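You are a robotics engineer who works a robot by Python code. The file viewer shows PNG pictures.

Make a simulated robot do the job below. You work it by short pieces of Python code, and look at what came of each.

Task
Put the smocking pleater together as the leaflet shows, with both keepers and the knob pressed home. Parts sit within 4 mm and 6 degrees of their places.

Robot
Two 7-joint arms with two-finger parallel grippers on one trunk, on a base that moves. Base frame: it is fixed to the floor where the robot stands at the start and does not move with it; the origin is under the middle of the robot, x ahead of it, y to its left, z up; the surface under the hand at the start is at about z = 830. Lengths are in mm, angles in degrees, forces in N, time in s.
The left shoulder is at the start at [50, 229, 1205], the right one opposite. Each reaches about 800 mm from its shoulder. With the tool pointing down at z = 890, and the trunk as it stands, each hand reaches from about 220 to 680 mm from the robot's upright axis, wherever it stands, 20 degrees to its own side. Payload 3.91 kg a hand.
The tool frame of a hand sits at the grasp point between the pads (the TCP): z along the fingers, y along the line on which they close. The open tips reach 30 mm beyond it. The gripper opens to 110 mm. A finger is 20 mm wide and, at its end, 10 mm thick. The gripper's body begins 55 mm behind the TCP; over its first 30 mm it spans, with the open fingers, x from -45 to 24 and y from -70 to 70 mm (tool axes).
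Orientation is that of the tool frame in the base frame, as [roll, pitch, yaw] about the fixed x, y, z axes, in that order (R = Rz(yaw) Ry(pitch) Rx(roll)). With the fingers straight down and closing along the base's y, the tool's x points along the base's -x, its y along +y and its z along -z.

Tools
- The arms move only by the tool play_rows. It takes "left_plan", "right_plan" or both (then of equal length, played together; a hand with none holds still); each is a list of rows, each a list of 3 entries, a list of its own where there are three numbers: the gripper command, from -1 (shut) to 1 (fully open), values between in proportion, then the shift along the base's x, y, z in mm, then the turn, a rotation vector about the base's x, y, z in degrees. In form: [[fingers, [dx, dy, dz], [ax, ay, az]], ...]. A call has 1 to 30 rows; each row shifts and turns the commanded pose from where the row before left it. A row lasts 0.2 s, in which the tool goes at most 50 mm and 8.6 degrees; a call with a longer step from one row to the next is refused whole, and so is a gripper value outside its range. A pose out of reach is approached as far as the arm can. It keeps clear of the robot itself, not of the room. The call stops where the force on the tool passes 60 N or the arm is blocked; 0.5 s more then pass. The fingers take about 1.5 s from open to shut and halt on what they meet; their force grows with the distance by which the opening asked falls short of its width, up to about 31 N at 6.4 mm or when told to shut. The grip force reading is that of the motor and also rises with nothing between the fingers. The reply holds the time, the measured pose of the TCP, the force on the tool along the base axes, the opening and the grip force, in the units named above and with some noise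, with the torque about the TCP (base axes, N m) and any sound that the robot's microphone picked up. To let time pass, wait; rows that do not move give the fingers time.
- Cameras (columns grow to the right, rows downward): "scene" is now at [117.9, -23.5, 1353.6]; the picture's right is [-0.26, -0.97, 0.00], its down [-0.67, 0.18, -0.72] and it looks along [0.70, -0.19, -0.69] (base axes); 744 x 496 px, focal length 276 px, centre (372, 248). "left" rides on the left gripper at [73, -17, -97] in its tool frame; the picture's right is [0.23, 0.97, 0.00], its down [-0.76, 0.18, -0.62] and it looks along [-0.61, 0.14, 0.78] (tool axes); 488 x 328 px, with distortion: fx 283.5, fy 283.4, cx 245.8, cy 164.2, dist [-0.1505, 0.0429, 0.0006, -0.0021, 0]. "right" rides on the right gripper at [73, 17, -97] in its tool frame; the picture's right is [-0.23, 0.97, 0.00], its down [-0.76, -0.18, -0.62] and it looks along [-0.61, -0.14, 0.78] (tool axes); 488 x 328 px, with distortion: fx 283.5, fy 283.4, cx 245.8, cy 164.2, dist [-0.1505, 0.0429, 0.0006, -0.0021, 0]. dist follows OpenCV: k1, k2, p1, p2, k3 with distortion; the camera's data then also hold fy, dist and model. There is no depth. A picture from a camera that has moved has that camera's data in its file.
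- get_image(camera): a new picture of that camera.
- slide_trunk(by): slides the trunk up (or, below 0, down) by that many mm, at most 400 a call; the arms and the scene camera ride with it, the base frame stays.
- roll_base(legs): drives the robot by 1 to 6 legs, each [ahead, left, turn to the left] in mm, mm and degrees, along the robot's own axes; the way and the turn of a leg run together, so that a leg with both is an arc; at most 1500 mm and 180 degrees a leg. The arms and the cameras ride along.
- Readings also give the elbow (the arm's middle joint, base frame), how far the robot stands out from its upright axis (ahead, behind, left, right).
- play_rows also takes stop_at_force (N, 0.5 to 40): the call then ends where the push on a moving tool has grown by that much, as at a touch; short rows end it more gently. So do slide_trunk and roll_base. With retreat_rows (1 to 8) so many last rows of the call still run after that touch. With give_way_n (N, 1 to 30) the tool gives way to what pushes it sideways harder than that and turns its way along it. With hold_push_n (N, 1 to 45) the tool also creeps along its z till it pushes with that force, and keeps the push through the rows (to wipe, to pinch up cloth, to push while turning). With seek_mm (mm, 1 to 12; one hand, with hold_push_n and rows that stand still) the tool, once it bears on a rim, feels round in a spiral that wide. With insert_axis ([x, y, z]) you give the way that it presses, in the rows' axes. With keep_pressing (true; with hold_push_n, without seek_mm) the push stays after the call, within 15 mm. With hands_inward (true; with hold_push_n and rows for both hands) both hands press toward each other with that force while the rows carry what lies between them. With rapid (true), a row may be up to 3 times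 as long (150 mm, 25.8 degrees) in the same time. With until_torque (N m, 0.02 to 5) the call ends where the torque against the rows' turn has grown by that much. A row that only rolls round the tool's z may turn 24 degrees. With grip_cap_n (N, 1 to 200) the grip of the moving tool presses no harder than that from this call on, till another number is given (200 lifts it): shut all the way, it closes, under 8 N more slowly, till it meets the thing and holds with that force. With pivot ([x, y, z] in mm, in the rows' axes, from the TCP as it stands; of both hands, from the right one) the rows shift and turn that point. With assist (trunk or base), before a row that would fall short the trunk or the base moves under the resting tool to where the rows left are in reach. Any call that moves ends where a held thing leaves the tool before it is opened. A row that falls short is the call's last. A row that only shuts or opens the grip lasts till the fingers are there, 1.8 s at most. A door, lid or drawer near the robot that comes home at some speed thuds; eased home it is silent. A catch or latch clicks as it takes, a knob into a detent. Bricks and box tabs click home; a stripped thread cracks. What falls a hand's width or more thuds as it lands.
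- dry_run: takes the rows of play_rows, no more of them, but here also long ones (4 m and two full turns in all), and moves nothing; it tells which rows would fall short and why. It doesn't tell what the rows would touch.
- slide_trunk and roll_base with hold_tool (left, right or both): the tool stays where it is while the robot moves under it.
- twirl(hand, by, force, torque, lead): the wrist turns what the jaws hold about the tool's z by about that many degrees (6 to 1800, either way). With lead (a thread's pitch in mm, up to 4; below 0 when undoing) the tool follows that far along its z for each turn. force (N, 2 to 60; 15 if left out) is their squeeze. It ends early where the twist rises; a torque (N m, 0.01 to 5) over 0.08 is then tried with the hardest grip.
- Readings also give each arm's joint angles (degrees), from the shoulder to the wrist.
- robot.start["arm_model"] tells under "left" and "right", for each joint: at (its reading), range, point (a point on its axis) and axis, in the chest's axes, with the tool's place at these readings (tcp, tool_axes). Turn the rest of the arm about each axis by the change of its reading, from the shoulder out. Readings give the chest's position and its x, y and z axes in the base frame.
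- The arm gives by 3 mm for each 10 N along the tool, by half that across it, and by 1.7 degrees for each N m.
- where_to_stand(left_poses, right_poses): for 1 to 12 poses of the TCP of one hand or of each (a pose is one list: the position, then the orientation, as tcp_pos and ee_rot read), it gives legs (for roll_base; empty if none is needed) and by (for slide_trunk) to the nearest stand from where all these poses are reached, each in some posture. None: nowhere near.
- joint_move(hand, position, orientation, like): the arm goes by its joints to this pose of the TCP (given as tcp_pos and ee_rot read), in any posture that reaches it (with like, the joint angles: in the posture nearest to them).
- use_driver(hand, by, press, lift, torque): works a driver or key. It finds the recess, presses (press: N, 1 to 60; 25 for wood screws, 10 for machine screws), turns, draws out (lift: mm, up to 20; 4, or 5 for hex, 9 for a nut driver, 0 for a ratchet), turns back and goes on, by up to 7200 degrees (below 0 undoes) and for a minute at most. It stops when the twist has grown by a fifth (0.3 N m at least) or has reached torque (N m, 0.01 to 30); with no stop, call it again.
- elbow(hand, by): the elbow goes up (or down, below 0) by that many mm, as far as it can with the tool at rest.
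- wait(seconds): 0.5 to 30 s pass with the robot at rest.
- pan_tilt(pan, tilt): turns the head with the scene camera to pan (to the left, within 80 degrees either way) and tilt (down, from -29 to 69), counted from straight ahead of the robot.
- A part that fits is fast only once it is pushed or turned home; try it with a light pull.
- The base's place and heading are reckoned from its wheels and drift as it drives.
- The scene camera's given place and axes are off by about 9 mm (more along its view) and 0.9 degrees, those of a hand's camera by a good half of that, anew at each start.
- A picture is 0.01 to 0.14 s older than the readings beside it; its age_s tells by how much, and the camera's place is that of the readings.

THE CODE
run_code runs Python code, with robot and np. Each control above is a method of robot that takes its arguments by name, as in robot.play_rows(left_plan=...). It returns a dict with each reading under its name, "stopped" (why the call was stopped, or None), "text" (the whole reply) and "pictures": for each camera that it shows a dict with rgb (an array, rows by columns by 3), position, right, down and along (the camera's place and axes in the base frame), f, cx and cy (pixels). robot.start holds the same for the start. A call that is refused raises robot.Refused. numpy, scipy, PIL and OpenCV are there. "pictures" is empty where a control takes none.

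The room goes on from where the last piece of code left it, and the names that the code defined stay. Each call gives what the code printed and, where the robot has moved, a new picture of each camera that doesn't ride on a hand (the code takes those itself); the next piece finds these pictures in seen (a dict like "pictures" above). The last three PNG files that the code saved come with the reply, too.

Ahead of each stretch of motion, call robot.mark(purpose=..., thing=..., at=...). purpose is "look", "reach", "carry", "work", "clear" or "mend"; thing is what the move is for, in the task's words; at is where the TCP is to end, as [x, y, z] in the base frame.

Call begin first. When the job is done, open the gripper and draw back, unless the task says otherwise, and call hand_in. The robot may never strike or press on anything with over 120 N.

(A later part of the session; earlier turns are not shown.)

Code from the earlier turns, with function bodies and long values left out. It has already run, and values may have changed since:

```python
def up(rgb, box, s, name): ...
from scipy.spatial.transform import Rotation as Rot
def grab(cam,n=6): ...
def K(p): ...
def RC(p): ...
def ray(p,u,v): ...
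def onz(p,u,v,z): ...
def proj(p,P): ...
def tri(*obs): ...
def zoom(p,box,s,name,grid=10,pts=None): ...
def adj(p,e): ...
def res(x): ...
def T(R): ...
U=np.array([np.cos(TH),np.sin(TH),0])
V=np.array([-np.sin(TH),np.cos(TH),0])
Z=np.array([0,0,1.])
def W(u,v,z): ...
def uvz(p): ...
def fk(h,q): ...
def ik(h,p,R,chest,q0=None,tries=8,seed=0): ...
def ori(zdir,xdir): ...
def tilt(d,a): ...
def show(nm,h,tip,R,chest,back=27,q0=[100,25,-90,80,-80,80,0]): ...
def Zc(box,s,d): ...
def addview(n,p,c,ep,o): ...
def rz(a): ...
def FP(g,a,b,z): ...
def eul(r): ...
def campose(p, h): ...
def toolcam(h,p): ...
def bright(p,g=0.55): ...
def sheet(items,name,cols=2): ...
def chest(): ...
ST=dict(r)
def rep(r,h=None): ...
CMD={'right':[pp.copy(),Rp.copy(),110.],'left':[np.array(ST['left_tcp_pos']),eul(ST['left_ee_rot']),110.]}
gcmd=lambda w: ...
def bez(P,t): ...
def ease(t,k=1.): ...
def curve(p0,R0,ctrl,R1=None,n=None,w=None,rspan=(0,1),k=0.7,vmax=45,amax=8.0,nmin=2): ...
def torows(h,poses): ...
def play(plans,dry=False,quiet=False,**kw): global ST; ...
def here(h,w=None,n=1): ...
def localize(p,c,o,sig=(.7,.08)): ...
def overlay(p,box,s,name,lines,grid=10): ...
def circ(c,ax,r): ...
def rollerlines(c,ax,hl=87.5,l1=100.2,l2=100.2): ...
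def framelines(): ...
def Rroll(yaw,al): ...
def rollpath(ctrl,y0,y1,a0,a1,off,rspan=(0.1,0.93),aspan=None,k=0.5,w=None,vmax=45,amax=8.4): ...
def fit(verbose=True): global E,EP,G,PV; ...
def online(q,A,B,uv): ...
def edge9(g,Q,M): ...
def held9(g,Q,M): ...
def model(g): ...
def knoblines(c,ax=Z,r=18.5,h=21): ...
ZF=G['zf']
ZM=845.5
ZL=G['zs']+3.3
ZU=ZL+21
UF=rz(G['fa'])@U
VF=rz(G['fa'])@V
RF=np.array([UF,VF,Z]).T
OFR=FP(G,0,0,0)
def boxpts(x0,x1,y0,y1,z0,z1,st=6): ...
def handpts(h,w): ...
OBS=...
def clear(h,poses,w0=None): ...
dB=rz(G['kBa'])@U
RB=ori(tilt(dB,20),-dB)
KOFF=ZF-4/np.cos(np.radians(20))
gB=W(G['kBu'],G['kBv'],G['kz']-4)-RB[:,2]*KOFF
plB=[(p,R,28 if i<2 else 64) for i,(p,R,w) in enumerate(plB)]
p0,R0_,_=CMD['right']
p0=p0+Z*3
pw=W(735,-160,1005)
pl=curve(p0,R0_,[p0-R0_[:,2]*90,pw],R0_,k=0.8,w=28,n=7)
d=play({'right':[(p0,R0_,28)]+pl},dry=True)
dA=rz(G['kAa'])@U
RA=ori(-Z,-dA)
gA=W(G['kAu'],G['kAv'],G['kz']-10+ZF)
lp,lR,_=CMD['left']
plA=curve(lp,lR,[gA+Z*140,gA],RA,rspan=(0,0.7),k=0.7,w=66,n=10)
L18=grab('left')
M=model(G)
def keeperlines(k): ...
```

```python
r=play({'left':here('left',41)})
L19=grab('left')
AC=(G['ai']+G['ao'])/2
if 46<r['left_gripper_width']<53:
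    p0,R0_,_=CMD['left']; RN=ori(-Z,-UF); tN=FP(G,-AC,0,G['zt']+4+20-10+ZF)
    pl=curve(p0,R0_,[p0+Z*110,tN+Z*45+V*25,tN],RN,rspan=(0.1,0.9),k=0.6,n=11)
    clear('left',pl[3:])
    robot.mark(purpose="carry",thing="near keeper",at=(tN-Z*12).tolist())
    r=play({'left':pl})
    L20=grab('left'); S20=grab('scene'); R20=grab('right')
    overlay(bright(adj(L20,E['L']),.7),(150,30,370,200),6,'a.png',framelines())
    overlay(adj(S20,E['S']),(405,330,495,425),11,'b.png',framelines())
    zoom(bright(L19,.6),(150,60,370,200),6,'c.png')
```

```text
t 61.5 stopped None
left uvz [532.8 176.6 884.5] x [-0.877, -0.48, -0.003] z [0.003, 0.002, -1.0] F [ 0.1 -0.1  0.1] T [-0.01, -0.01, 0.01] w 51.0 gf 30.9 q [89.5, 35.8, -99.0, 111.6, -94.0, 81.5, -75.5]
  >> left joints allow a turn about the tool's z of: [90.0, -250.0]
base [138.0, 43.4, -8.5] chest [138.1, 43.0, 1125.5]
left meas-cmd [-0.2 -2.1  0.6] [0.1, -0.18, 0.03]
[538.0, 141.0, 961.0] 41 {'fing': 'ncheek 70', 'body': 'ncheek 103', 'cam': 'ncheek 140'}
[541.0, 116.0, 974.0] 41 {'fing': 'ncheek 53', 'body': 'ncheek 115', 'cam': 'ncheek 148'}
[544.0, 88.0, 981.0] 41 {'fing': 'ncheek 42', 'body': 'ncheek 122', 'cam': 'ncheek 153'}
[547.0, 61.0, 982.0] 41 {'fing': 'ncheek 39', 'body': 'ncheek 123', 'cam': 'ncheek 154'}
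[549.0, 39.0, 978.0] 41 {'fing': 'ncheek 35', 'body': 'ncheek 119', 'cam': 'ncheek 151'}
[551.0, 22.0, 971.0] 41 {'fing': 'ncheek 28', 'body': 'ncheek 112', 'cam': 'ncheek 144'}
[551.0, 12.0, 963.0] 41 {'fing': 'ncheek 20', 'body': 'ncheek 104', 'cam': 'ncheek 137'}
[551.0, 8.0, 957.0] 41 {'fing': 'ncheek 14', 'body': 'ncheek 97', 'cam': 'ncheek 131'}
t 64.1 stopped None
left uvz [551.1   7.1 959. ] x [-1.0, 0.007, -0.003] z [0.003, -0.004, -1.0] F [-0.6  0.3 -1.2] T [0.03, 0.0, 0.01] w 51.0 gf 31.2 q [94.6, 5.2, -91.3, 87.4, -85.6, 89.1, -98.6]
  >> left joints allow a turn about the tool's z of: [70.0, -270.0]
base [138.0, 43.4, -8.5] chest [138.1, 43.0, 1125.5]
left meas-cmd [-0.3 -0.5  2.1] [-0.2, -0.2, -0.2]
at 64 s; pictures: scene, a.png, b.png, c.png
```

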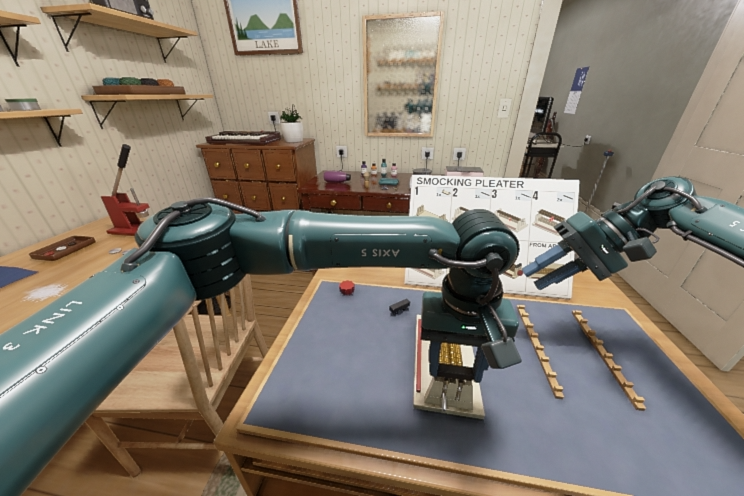

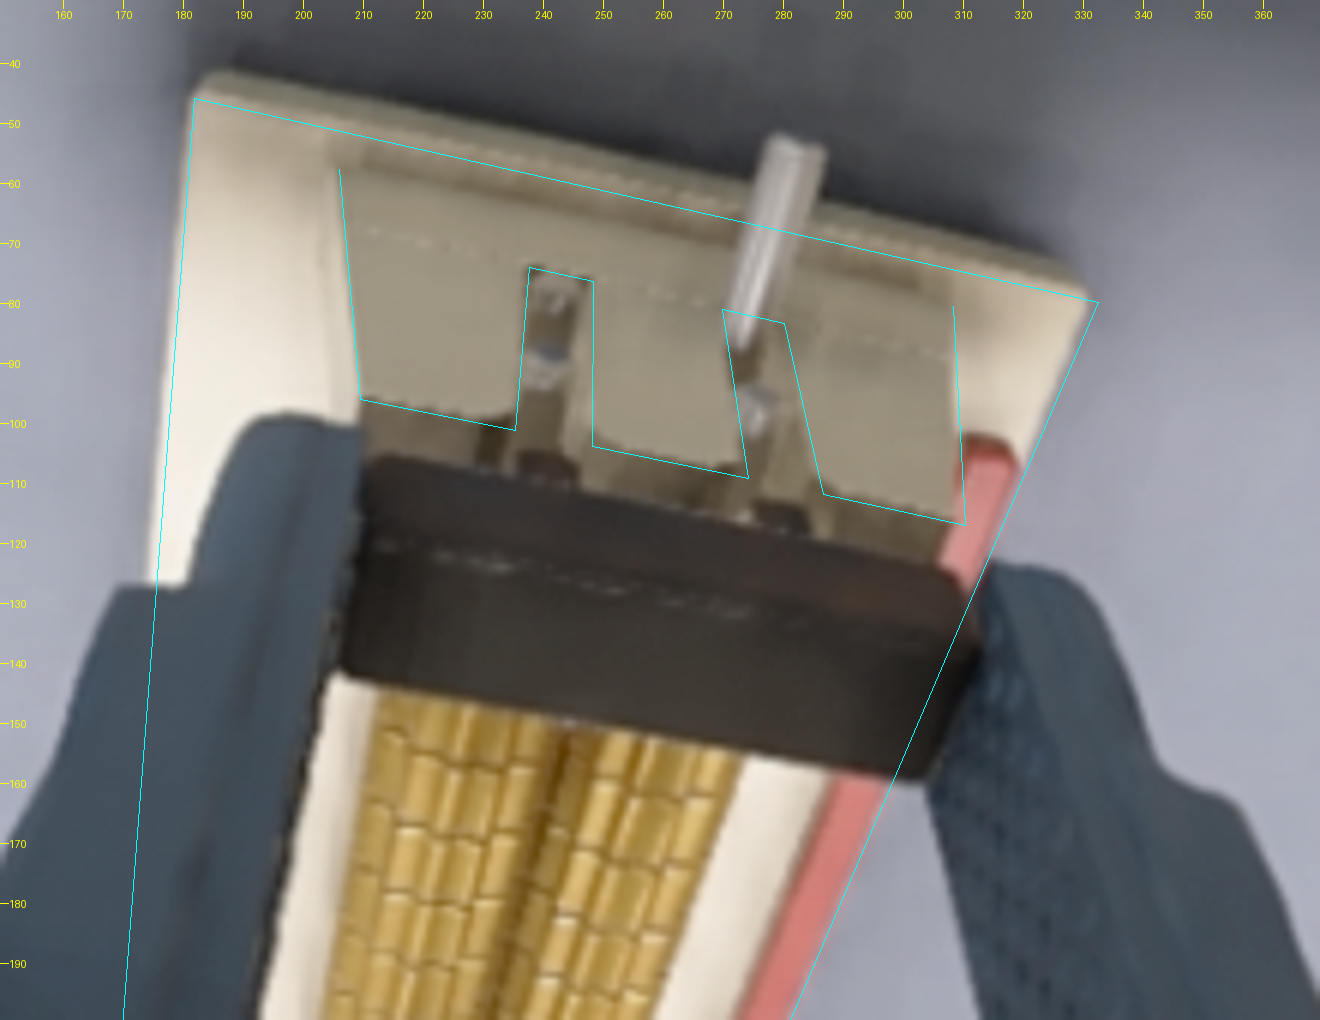

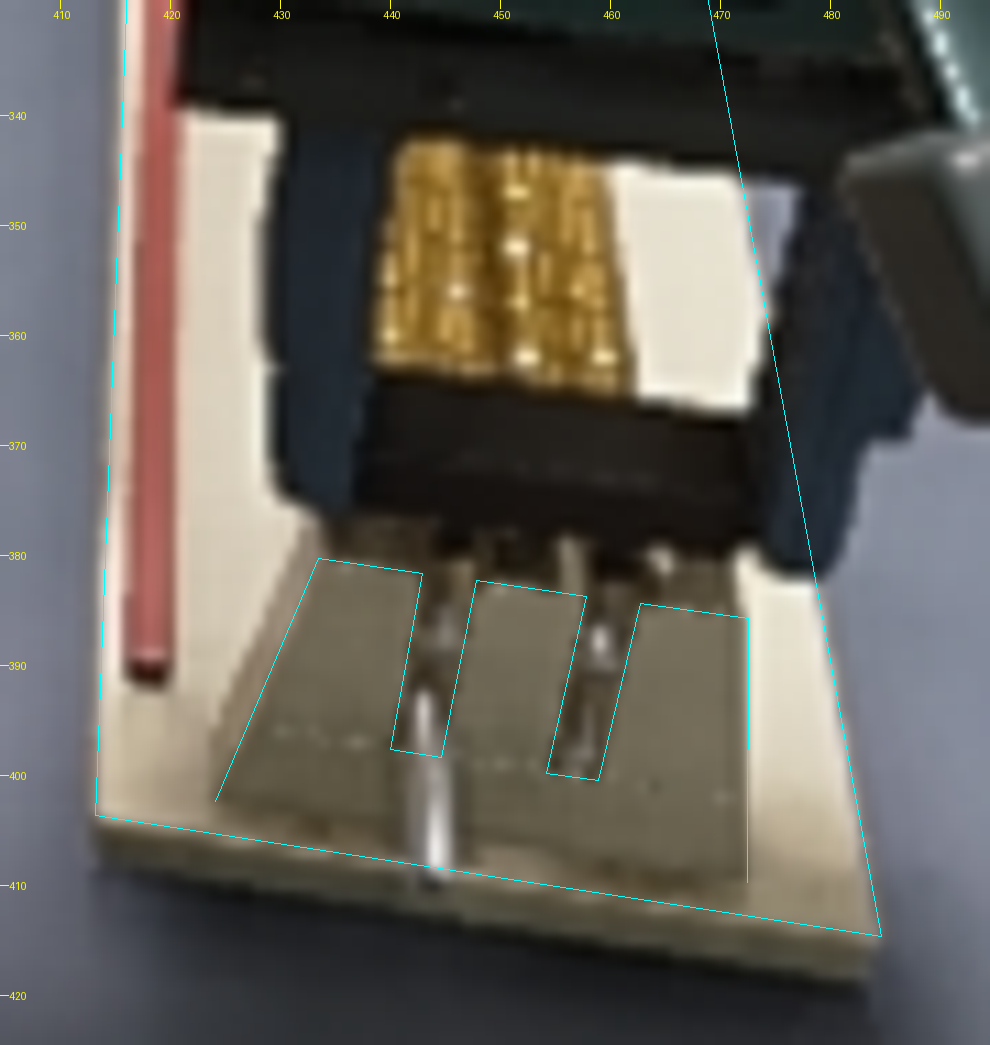

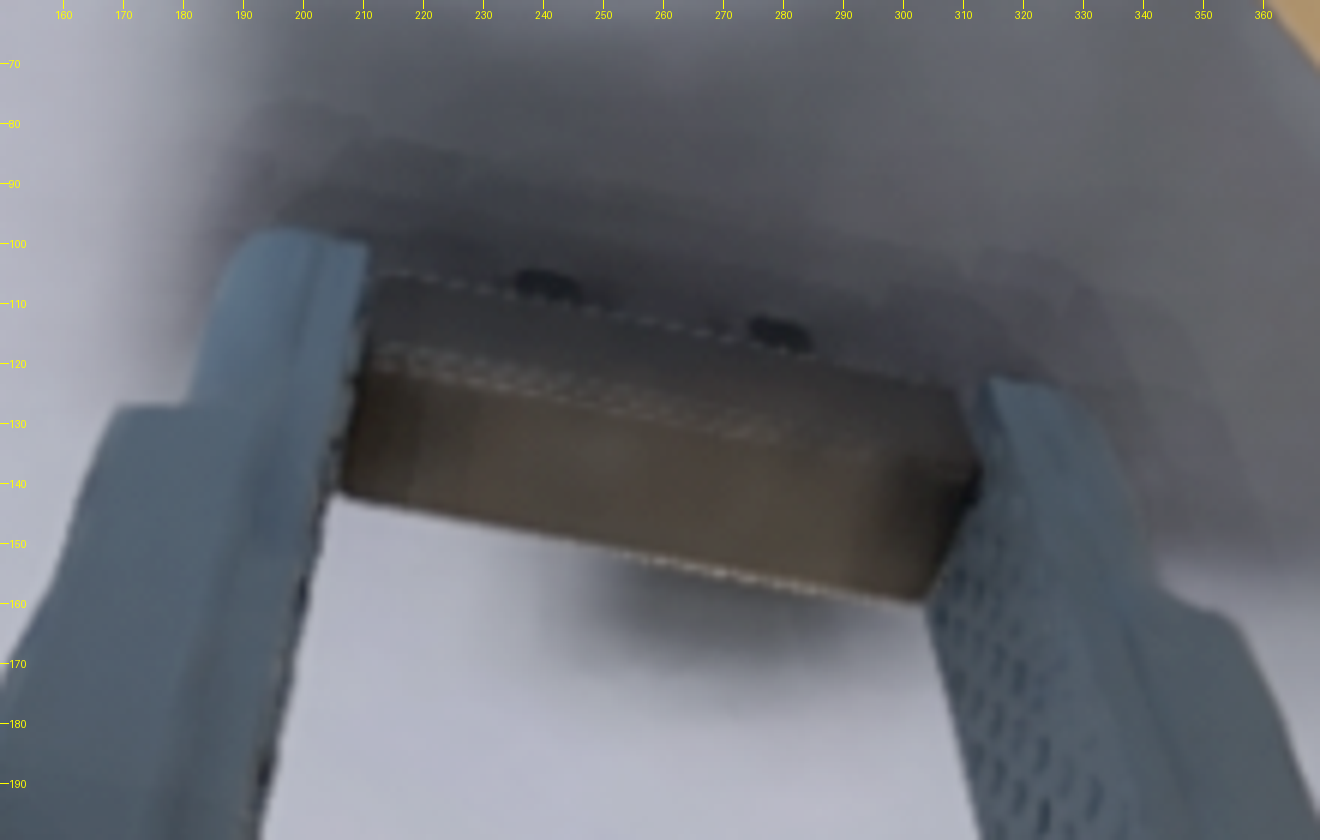

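```python
def fr(p): return RF.T@(p-OFR)
o=Zc((150,30),6,{'bNR':(192,100),'bNL':(1092,297),'NotR':(360,399),'NosRR':(530,268),'NosRL':(590,281)})
q=localize(L20,'L',o)
M=model(G); print(proj(q,[M[k] for k in o])-np.array(list(o.values())), uvz(q['position']-adj(L20,E['L'])['position']))
zt_=958.2
k=Zc((150,30),6,{'fr':(340,680),'fl':(924,785),'nl':(983,650),'nr':(358,535),'nlb':(950,570),'legR':(547,453),'legL':(781,506),'shaft':(795,143)})
for n,uv in k.items():
    z={'nlb':zt_-18.8-12,'legR':zt_-38.8,'legL':zt_-38.8,'shaft':ZL}.get(n,zt_-18.8)
    print(n,fr(onz(q,*uv,z)))
```

```text
[[ 0.2 -0.2]
 [ 0.4  0.7]
 [-0.2 -0.1]
 [-0.4 -0.2]
 [ 0.2 -0.1]] [-0.2  0.1  0.6]
fr [-87.  -25.1 939.4]
fl [-87.4  24.9 939.4]
nl [-101.5   24.9  939.4]
nr [-100.7  -25.6  939.4]
nlb [-101.6   24.1  927.4]
legR [-100.6  -11.3  919.4]
legL [-100.2   10.1  919.4]
shaft [-120.3    9.5  878.3]
at 64 s; pictures: none, as the robot has not moved
```

```python
p0,R0_,_=CMD['left']; top=p0+V*0.5-Z*2; tg=top-Z*17
robot.mark(purpose="work",thing="near keeper",at=(top-Z*10).tolist())
pl=[(top,R0_,None)]+[(top+(tg-top)*i/9,R0_,None) for i in range(1,10)]
r=play({'left':pl},stop_at_force=18)
if r['stopped']: CMD['left'][0]=np.array([*tg[:2],r['left_tcp_pos'][2]]); CMD['left'][1]=R0_
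L21=grab('left'); S21=grab('scene')
overlay(bright(adj(L21,E['L']),.7),(150,30,370,200),6,'a.png',framelines())
overlay(adj(S21,E['S']),(405,330,495,425),11,'b.png',framelines())
```

```text
t 66.9 stopped stopped in row 10 (left hand): the force on the tool changed by as much as was asked; the commanded pose now lies on the row's line, as far along as the tool got
left uvz [550.6   7.3 946.4] x [-1.0, 0.007, -0.002] z [0.002, -0.002, -1.0] F [-1.9  0.8  3. ] T [0.07, 0.05, 0.02] w 51.0 gf 31.1 q [93.5, 5.1, -92.2, 87.3, -86.5, 88.2, -98.6]
  >> left joints allow a turn about the tool's z of: [70.0, -270.0]
  >> heard: snap
  >> stopped in row 10 (left hand): the force on the tool changed by as much as was asked; the commanded pose now lies on the row's line, as far along as the tool got
base [138.0, 43.3, -8.5] chest [137.7, 43.0, 1125.3]
left meas-cmd [-0.8 -0.9  8.5] [-0.1, -0.1, -0.2]
at 67 s; pictures: scene, a.png, b.png
```

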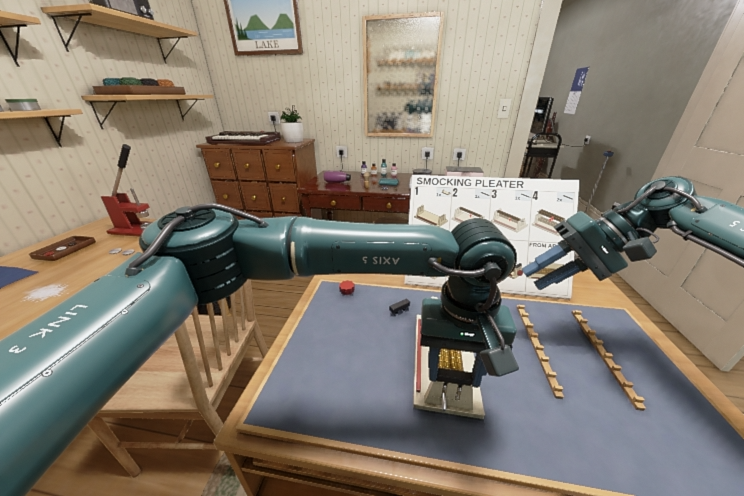

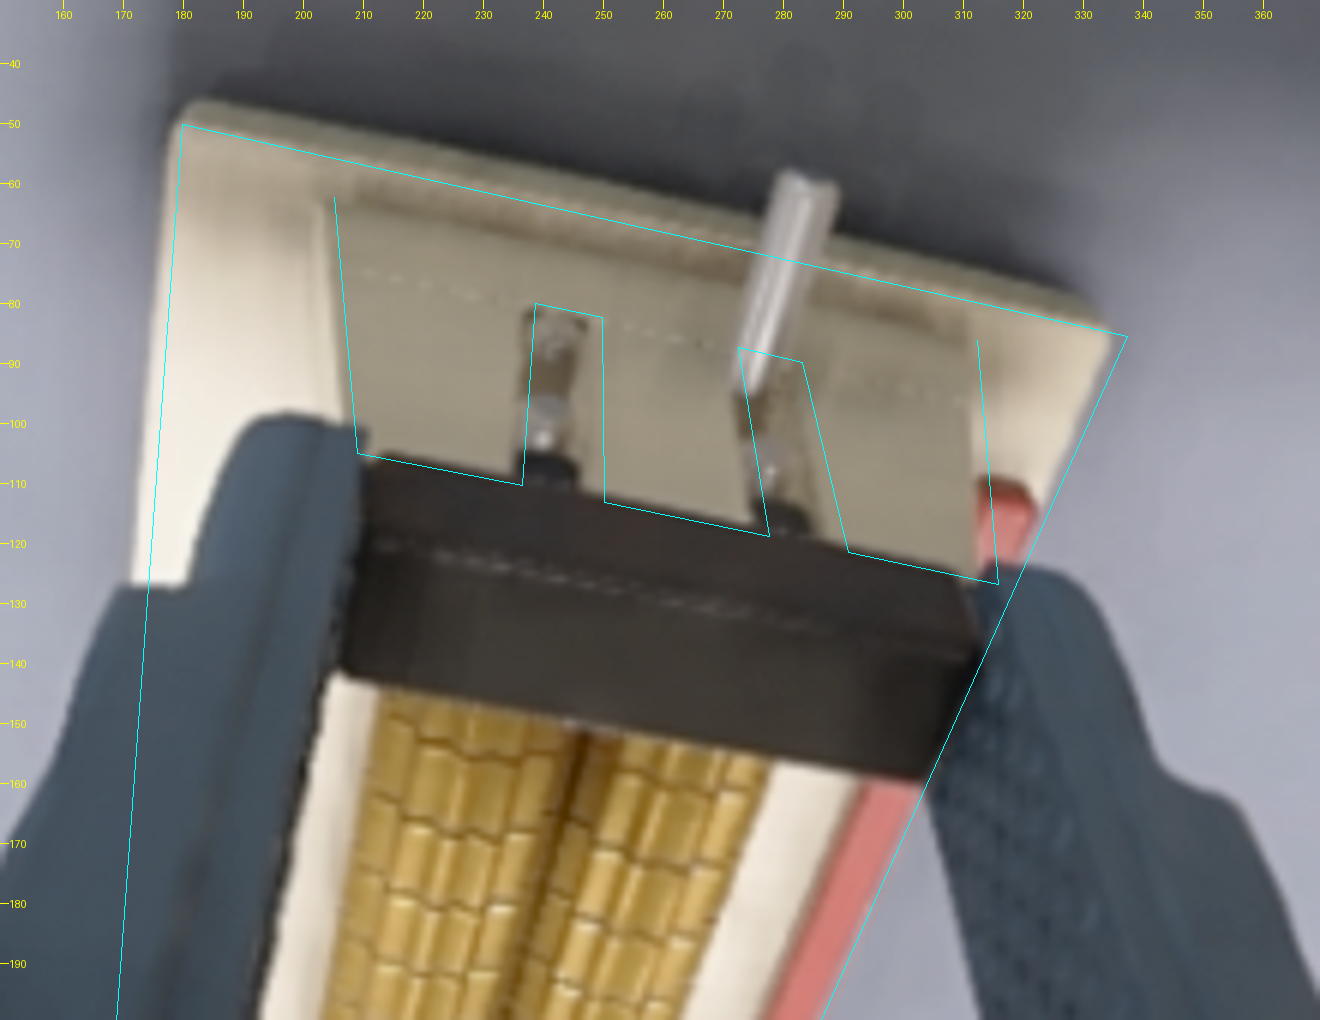

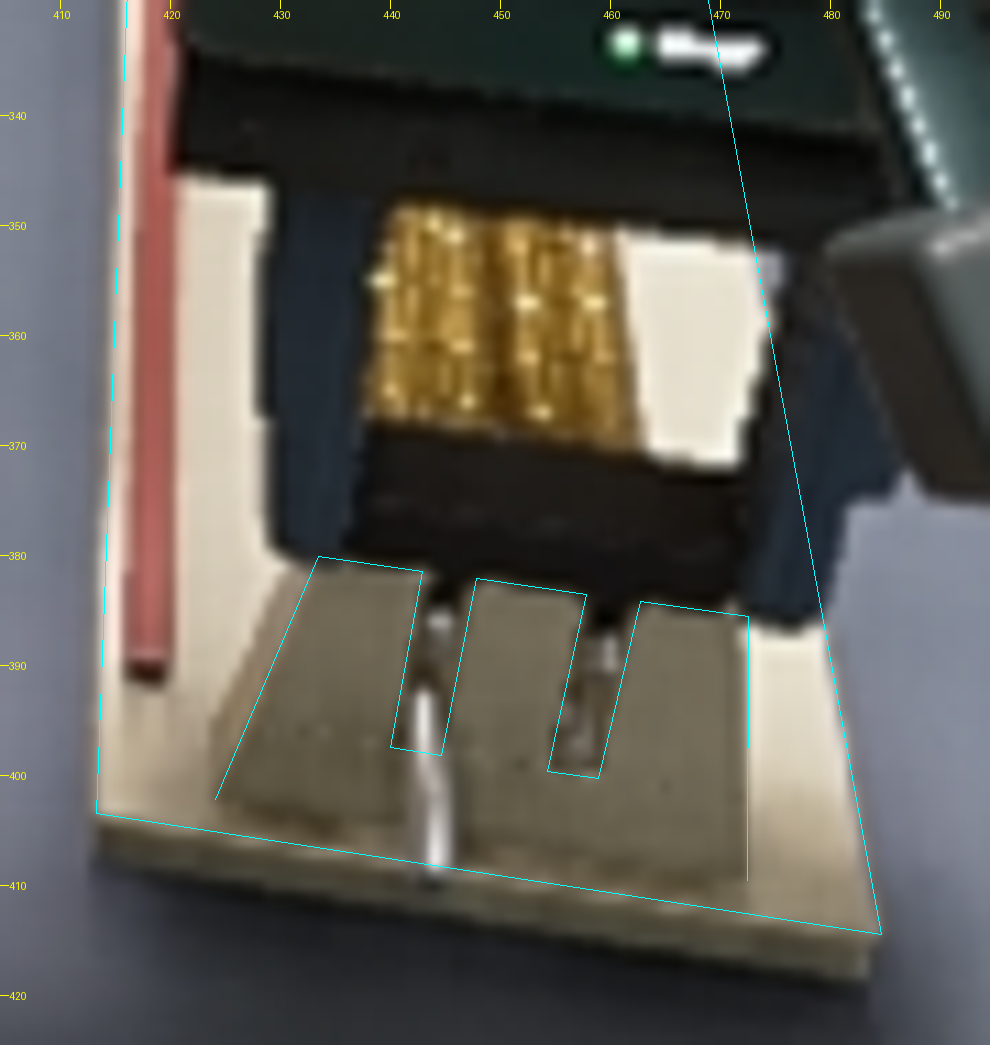

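```python
p0,R0_,_=CMD['left']
robot.mark(purpose="work",thing="near keeper",at=(p0+Z*3).tolist())
r=play({'left':[(p0+Z*1.5,R0_,None),(p0+Z*3,R0_,None),(p0+Z*3,R0_,None),(p0+Z*3,R0_,None)]})
L22=grab('left')
overlay(bright(adj(L22,E['L']),.7),(150,30,370,200),6,'a.png',framelines())
```

```text
t 67.7 stopped None
left uvz [550.6   7.3 946.4] x [-1.0, 0.007, -0.002] z [0.002, -0.002, -1.0] F [-3.2 -0.8 -4.4] T [0.01, -0.02, 0.03] w 51.0 gf 30.8 q [93.5, 5.1, -92.2, 87.4, -86.5, 88.2, -98.6]
  >> left joints allow a turn about the tool's z of: [70.0, -270.0]
base [138.0, 43.3, -8.5] chest [138.1, 42.8, 1125.4]
left meas-cmd [-0.8 -0.9 -3. ] [-0.1, -0.1, -0.2]
at 68 s; pictures: scene, a.png
```

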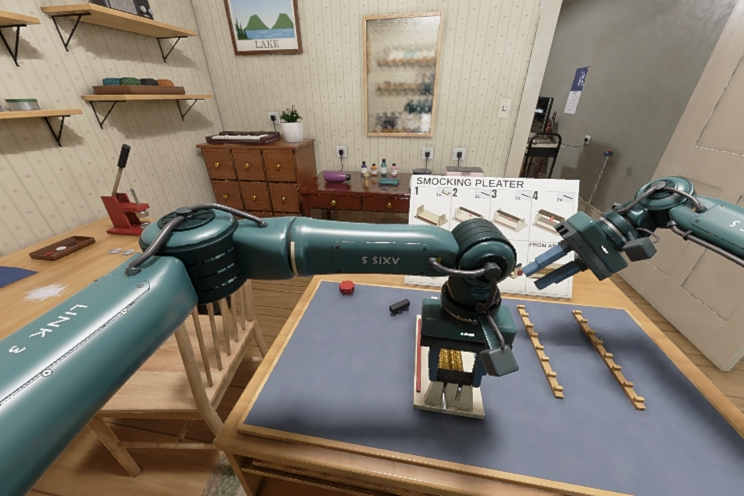

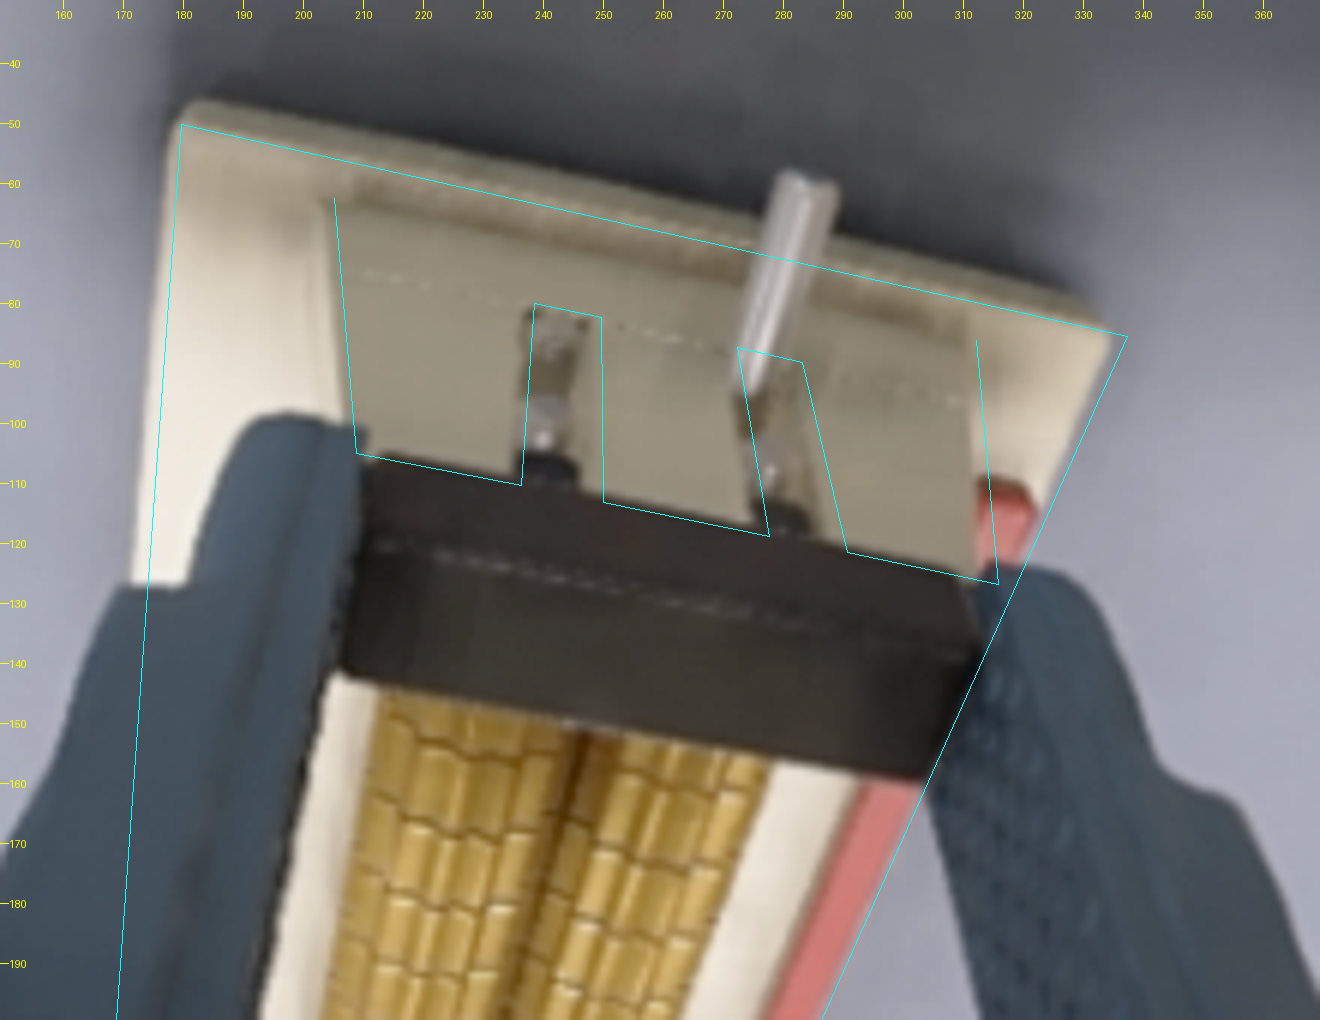

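```python
OBS['nkeeper']=(-101.5,-87,-26,26,G['zt'],G['zt']+12)
p0,R0_,_=CMD['left']
for beta in (20,):
    dB=rz(G['kBa'])@U; RB=ori(tilt(dB,beta),-dB); KOFF=ZF-4/np.cos(np.radians(beta))
    gB=W(G['kBu'],G['kBv'],G['kz']-4)-RB[:,2]*KOFF-Z*0.5
    plB=curve(p0,R0_,[p0+Z*70,gB-RB[:,2]*150+V*25+U*10,gB],RB,rspan=(0.1,0.8),k=0.6,w=64,n=12)
    clear('left',plB)
    tF=FP(G,AC,0,G['zt']+8+12); RFk=ori(tilt(UF,beta),-UF)
    pl2=curve(gB,RB,[gB+Z*110,tF-RFk[:,2]*KOFF+Z*40,tF-RFk[:,2]*KOFF],RFk,rspan=(0.15,0.9),k=0.6,w=41,n=11)
    play({'left':plB+pl2+[(pl2[-1][0]-Z*18,RFk,41)]},dry=True)
    print(ik('left',gB,RB,chest(),ST['left_joint angles'],1)[0])
```

```text
[552.0, 9.0, 958.0] 64 {'fing': 'nkeeper 6', 'body': 'nkeeper 87', 'cam': 'nkeeper 120'}
[558.0, 11.0, 970.0] 64 {'fing': 'nkeeper 15', 'body': 'nkeeper 99', 'cam': 'nkeeper 129'}
[570.0, 16.0, 982.0] 64 {'fing': 'nkeeper 27', 'body': 'nkeeper 109', 'cam': 'nkeeper 136'}
[589.0, 24.0, 992.0] 64 {'fing': 'nkeeper 46', 'body': 'nkeeper 117', 'cam': 'nkeeper 139'}
[616.0, 36.0, 997.0] 64 {'fing': 'rollers 56', 'body': 'nkeeper 123', 'cam': 'nkeeper 137'}
[647.0, 49.0, 996.0] 64 {'fing': 'rollers 55', 'body': 'nkeeper 128', 'cam': 'nkeeper 127'}
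[679.0, 63.0, 987.0] 64 {'fing': 'rollers 46', 'body': 'rollers 122', 'cam': 'nkeeper 114'}
[708.0, 75.0, 971.0] 64 {'fing': 'fcheek 26', 'body': 'fcheek 101', 'cam': 'nkeeper 103'}
[732.0, 84.0, 950.0] 64 {'fing': 'fcheek 19', 'body': 'fcheek 77', 'cam': 'rollers 81'}
[749.0, 91.0, 925.0] 64 {'fing': 'fcheek 27', 'body': 'fcheek 53', 'cam': 'rollers 57'}
[759.0, 95.0, 902.0] 64 {'fing': 'mat 26', 'body': 'fcheek 30', 'cam': 'rollers 33'}
[764.0, 96.0, 884.0] 64 {'fing': 'mat 8', 'body': 'fcheek 13', 'cam': 'rollers 15'}
24 rows every row is in reach
(0.0, array([  87.,   -6.,  -99.,   38., -105.,   80.,  -92.]), array([ 516.,  167., 1104.]))
at 68 s; pictures: scene
```

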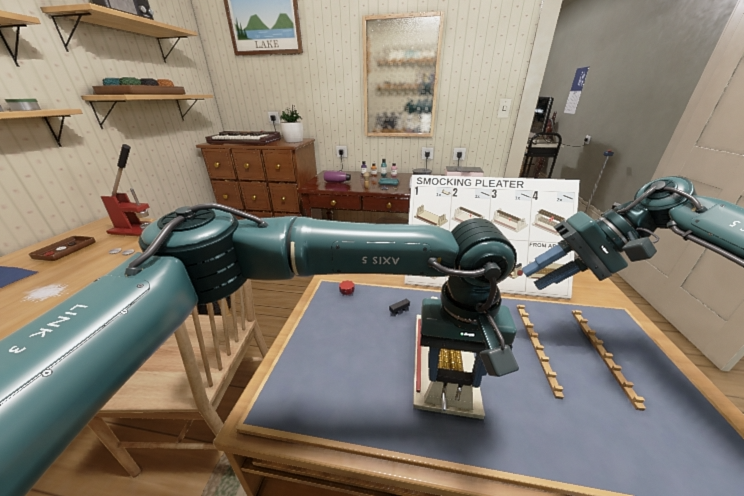

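```python
robot.mark(purpose="clear",thing="near keeper",at=p0.tolist())
r=play({'left':here('left',64)},quiet=True); print(r['left_gripper_width'],r['left_contact_force'],r['stopped'])
robot.mark(purpose="reach",thing="far keeper",at=gB.tolist())
r=play({'left':plB})
L23=grab('left'); S23=grab('scene'); R23=grab('right')
overlay(bright(adj(L23,E['L']),.7),(130,50,370,200),6,'a.png',keeperlines('B'))
overlay(adj(S23,E['S']),(405,330,495,425),11,'b.png',framelines())
zoom(R23,(200,0,400,100),6,'c.png')
```

```text
63.9 [-0.6, -0.2, 0.0] None
t 71.5 stopped None
left uvz [763.   94.3 884.2] x [-0.708, -0.617, -0.344] z [0.259, 0.226, -0.939] F [ 0.7 -0.4 -0.1] T [-0.01, -0.0, 0.0] w 63.9 gf 0.1 q [87.6, -6.9, -103.0, 36.5, -101.5, 79.0, -92.6]
  >> left joints allow a turn about the tool's z of: [80.0, -270.0]
base [138.0, 43.4, -8.5] chest [138.2, 43.0, 1125.5]
left meas-cmd [-0.5 -2.1  0.5] [0.07, -0.08, -0.07]
at 72 s; pictures: scene, a.png, b.png, c.png
```

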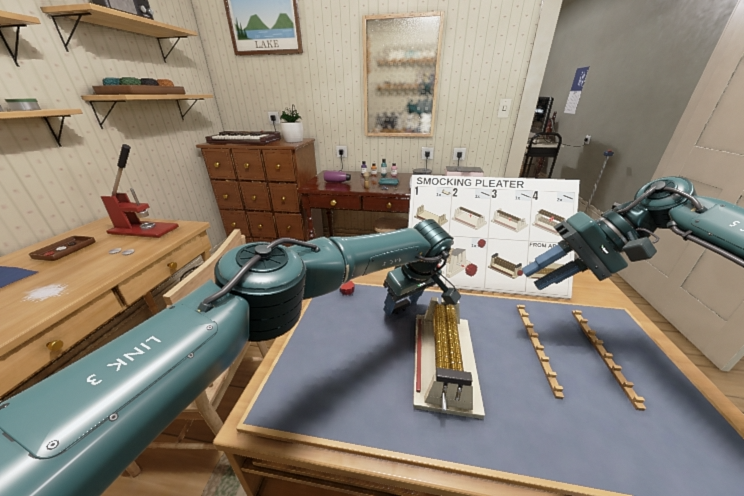

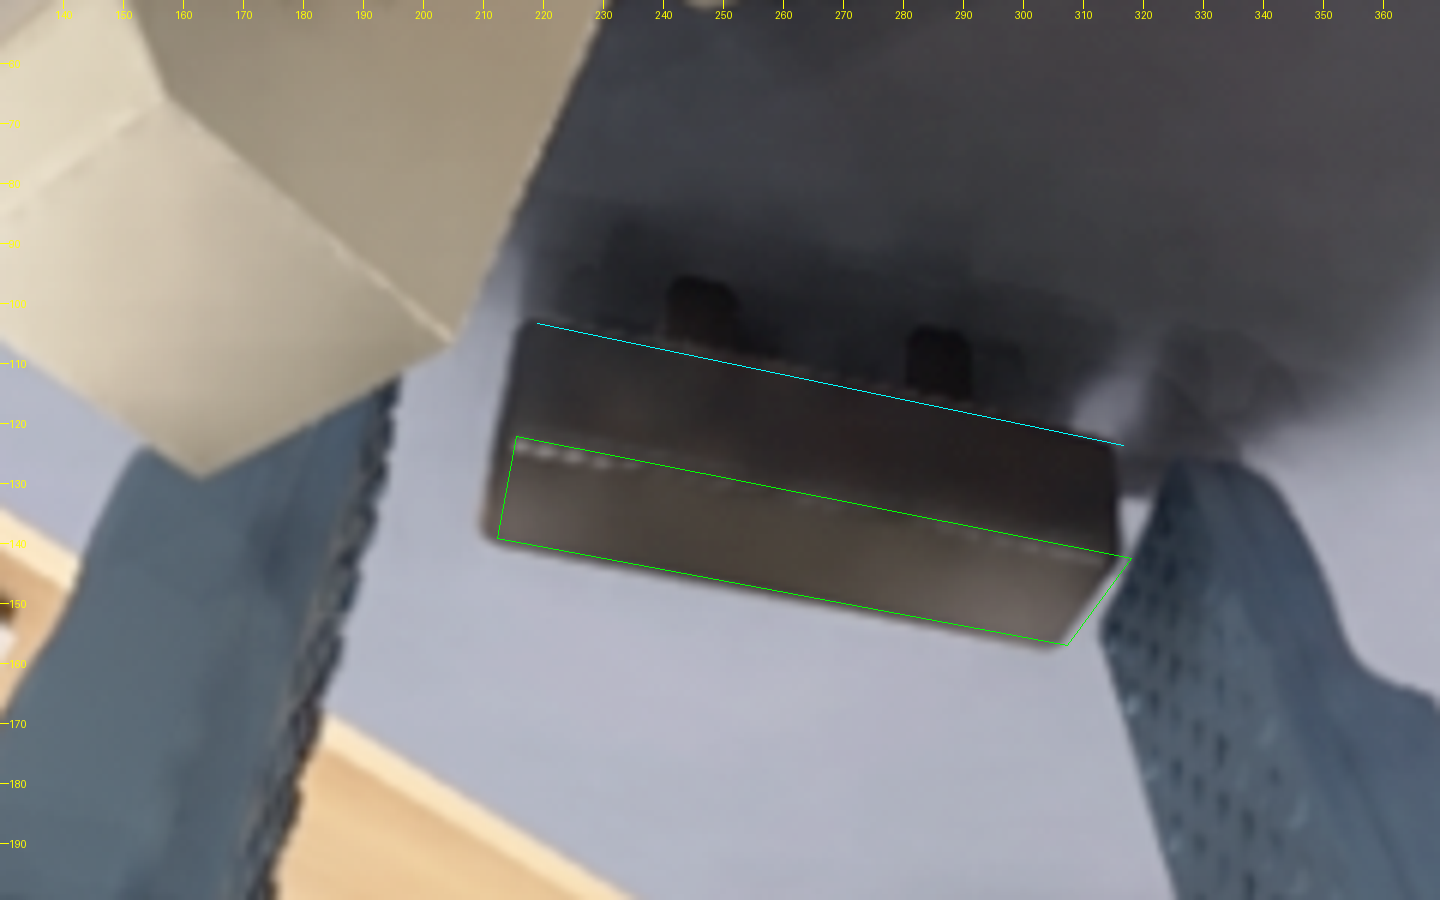

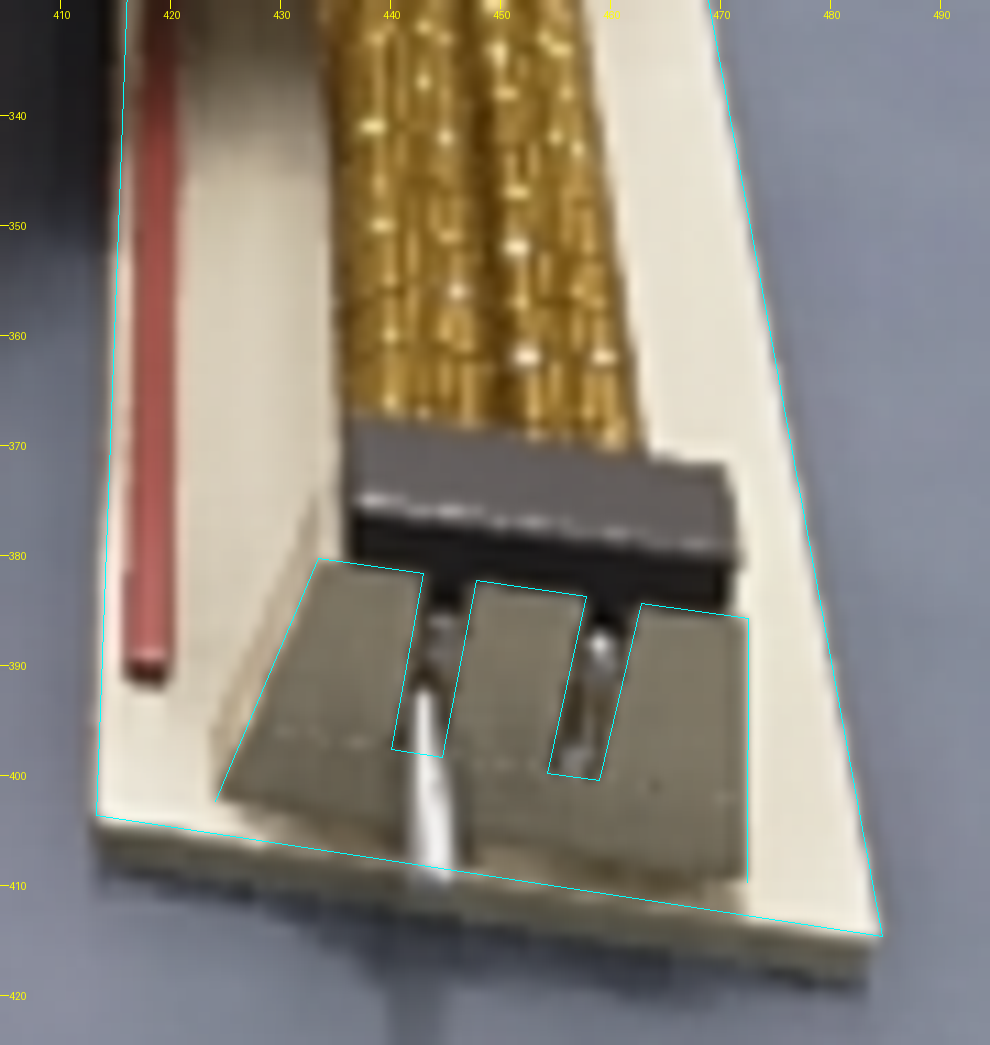

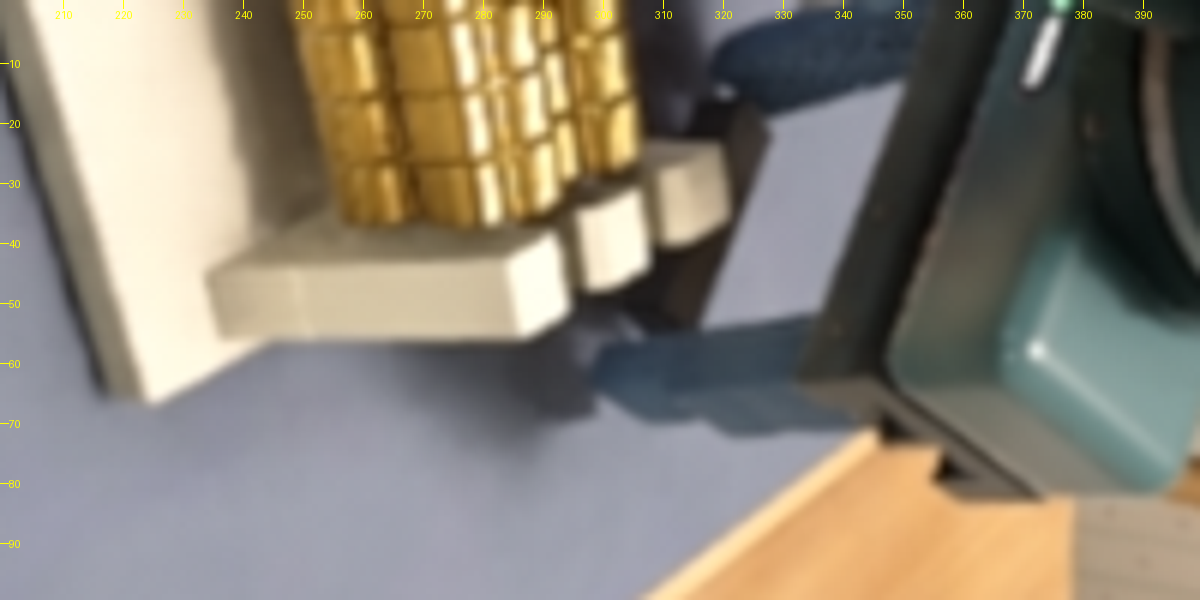

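```python
r=play({'left':here('left',41)})
if 46<r['left_gripper_width']<53:
    p0,R0_,_=CMD['left']; tF=FP(G,AC,0.7,G['zt']+19.5)-RFk[:,2]*KOFF
    pl=curve(p0,R0_,[p0+Z*115,tF+Z*40+V*15,tF],RFk,rspan=(0.15,0.9),k=0.6,n=11)
    clear('left',pl)
    robot.mark(purpose="carry",thing="far keeper",at=(tF-Z*12).tolist())
    r=play({'left':pl})
    L24=grab('left'); S24=grab('scene'); R24=grab('right')
    overlay(bright(adj(L24,E['L']),.7),(150,30,370,200),6,'a.png',framelines())
    overlay(adj(R24,E['R']),(215,0,355,80),9,'b.png',framelines())
```

```text
t 72.3 stopped None
left uvz [762.8  94.2 884.5] x [-0.707, -0.617, -0.345] z [0.26, 0.227, -0.938] F [0.1 0.4 0.7] T [-0.02, -0.02, -0.06] w 50.7 gf 31.1 q [87.7, -6.9, -103.0, 36.7, -101.5, 79.0, -92.5]
  >> left joints allow a turn about the tool's z of: [80.0, -270.0]
base [138.0, 43.4, -8.5] chest [138.1, 43.0, 1125.5]
left meas-cmd [-0.7 -2.3  0.8] [0.13, -0.15, -0.07]
[763.0, 96.0, 900.0] 41 {'fing': 'mat 25', 'body': 'fcheek 28', 'cam': 'rollers 31'}
[762.0, 93.0, 922.0] 41 {'fing': 'fcheek 37', 'body': 'fcheek 49', 'cam': 'rollers 53'}
[760.0, 87.0, 943.0] 41 {'fing': 'fcheek 37', 'body': 'fcheek 71', 'cam': 'rollers 74'}
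[756.0, 78.0, 962.0] 41 {'fing': 'fcheek 33', 'body': 'fcheek 89', 'cam': 'rollers 93'}
[750.0, 65.0, 974.0] 41 {'fing': 'fcheek 33', 'body': 'fcheek 102', 'cam': 'rollers 106'}
[745.0, 50.0, 981.0] 41 {'fing': 'fcheek 37', 'body': 'fcheek 109', 'cam': 'rollers 112'}
[739.0, 37.0, 981.0] 41 {'fing': 'fcheek 36', 'body': 'fcheek 112', 'cam': 'rollers 112'}
[735.0, 25.0, 977.0] 41 {'fing': 'fcheek 32', 'body': 'rollers 109', 'cam': 'nkeeper 107'}
[733.0, 16.0, 970.0] 41 {'fing': 'fcheek 25', 'body': 'rollers 102', 'cam': 'nkeeper 99'}
[732.0, 10.0, 962.0] 41 {'fing': 'fcheek 18', 'body': 'rollers 95', 'cam': 'nkeeper 93'}
[731.0, 8.0, 957.0] 41 {'fing': 'fcheek 12', 'body': 'rollers 89', 'cam': 'nkeeper 88'}
t 75.0 stopped None
left uvz [731.6   7.6 956.8] x [-0.937, 0.003, -0.349] z [0.349, -0.008, -0.937] F [ 0.  -0.7 -0.4] T [0.01, 0.05, 0.01] w 50.7 gf 31.2 q [94.8, -5.0, -97.6, 52.6, -98.6, 75.4, -120.8]
  >> left joints allow a turn about the tool's z of: [50.0, -300.0]
base [138.0, 43.4, -8.5] chest [138.1, 43.0, 1125.5]
left meas-cmd [ 0.3 -0.1  0.1] [-0.38, -0.4, -0.14]
at 75 s; pictures: scene, a.png, b.png
```

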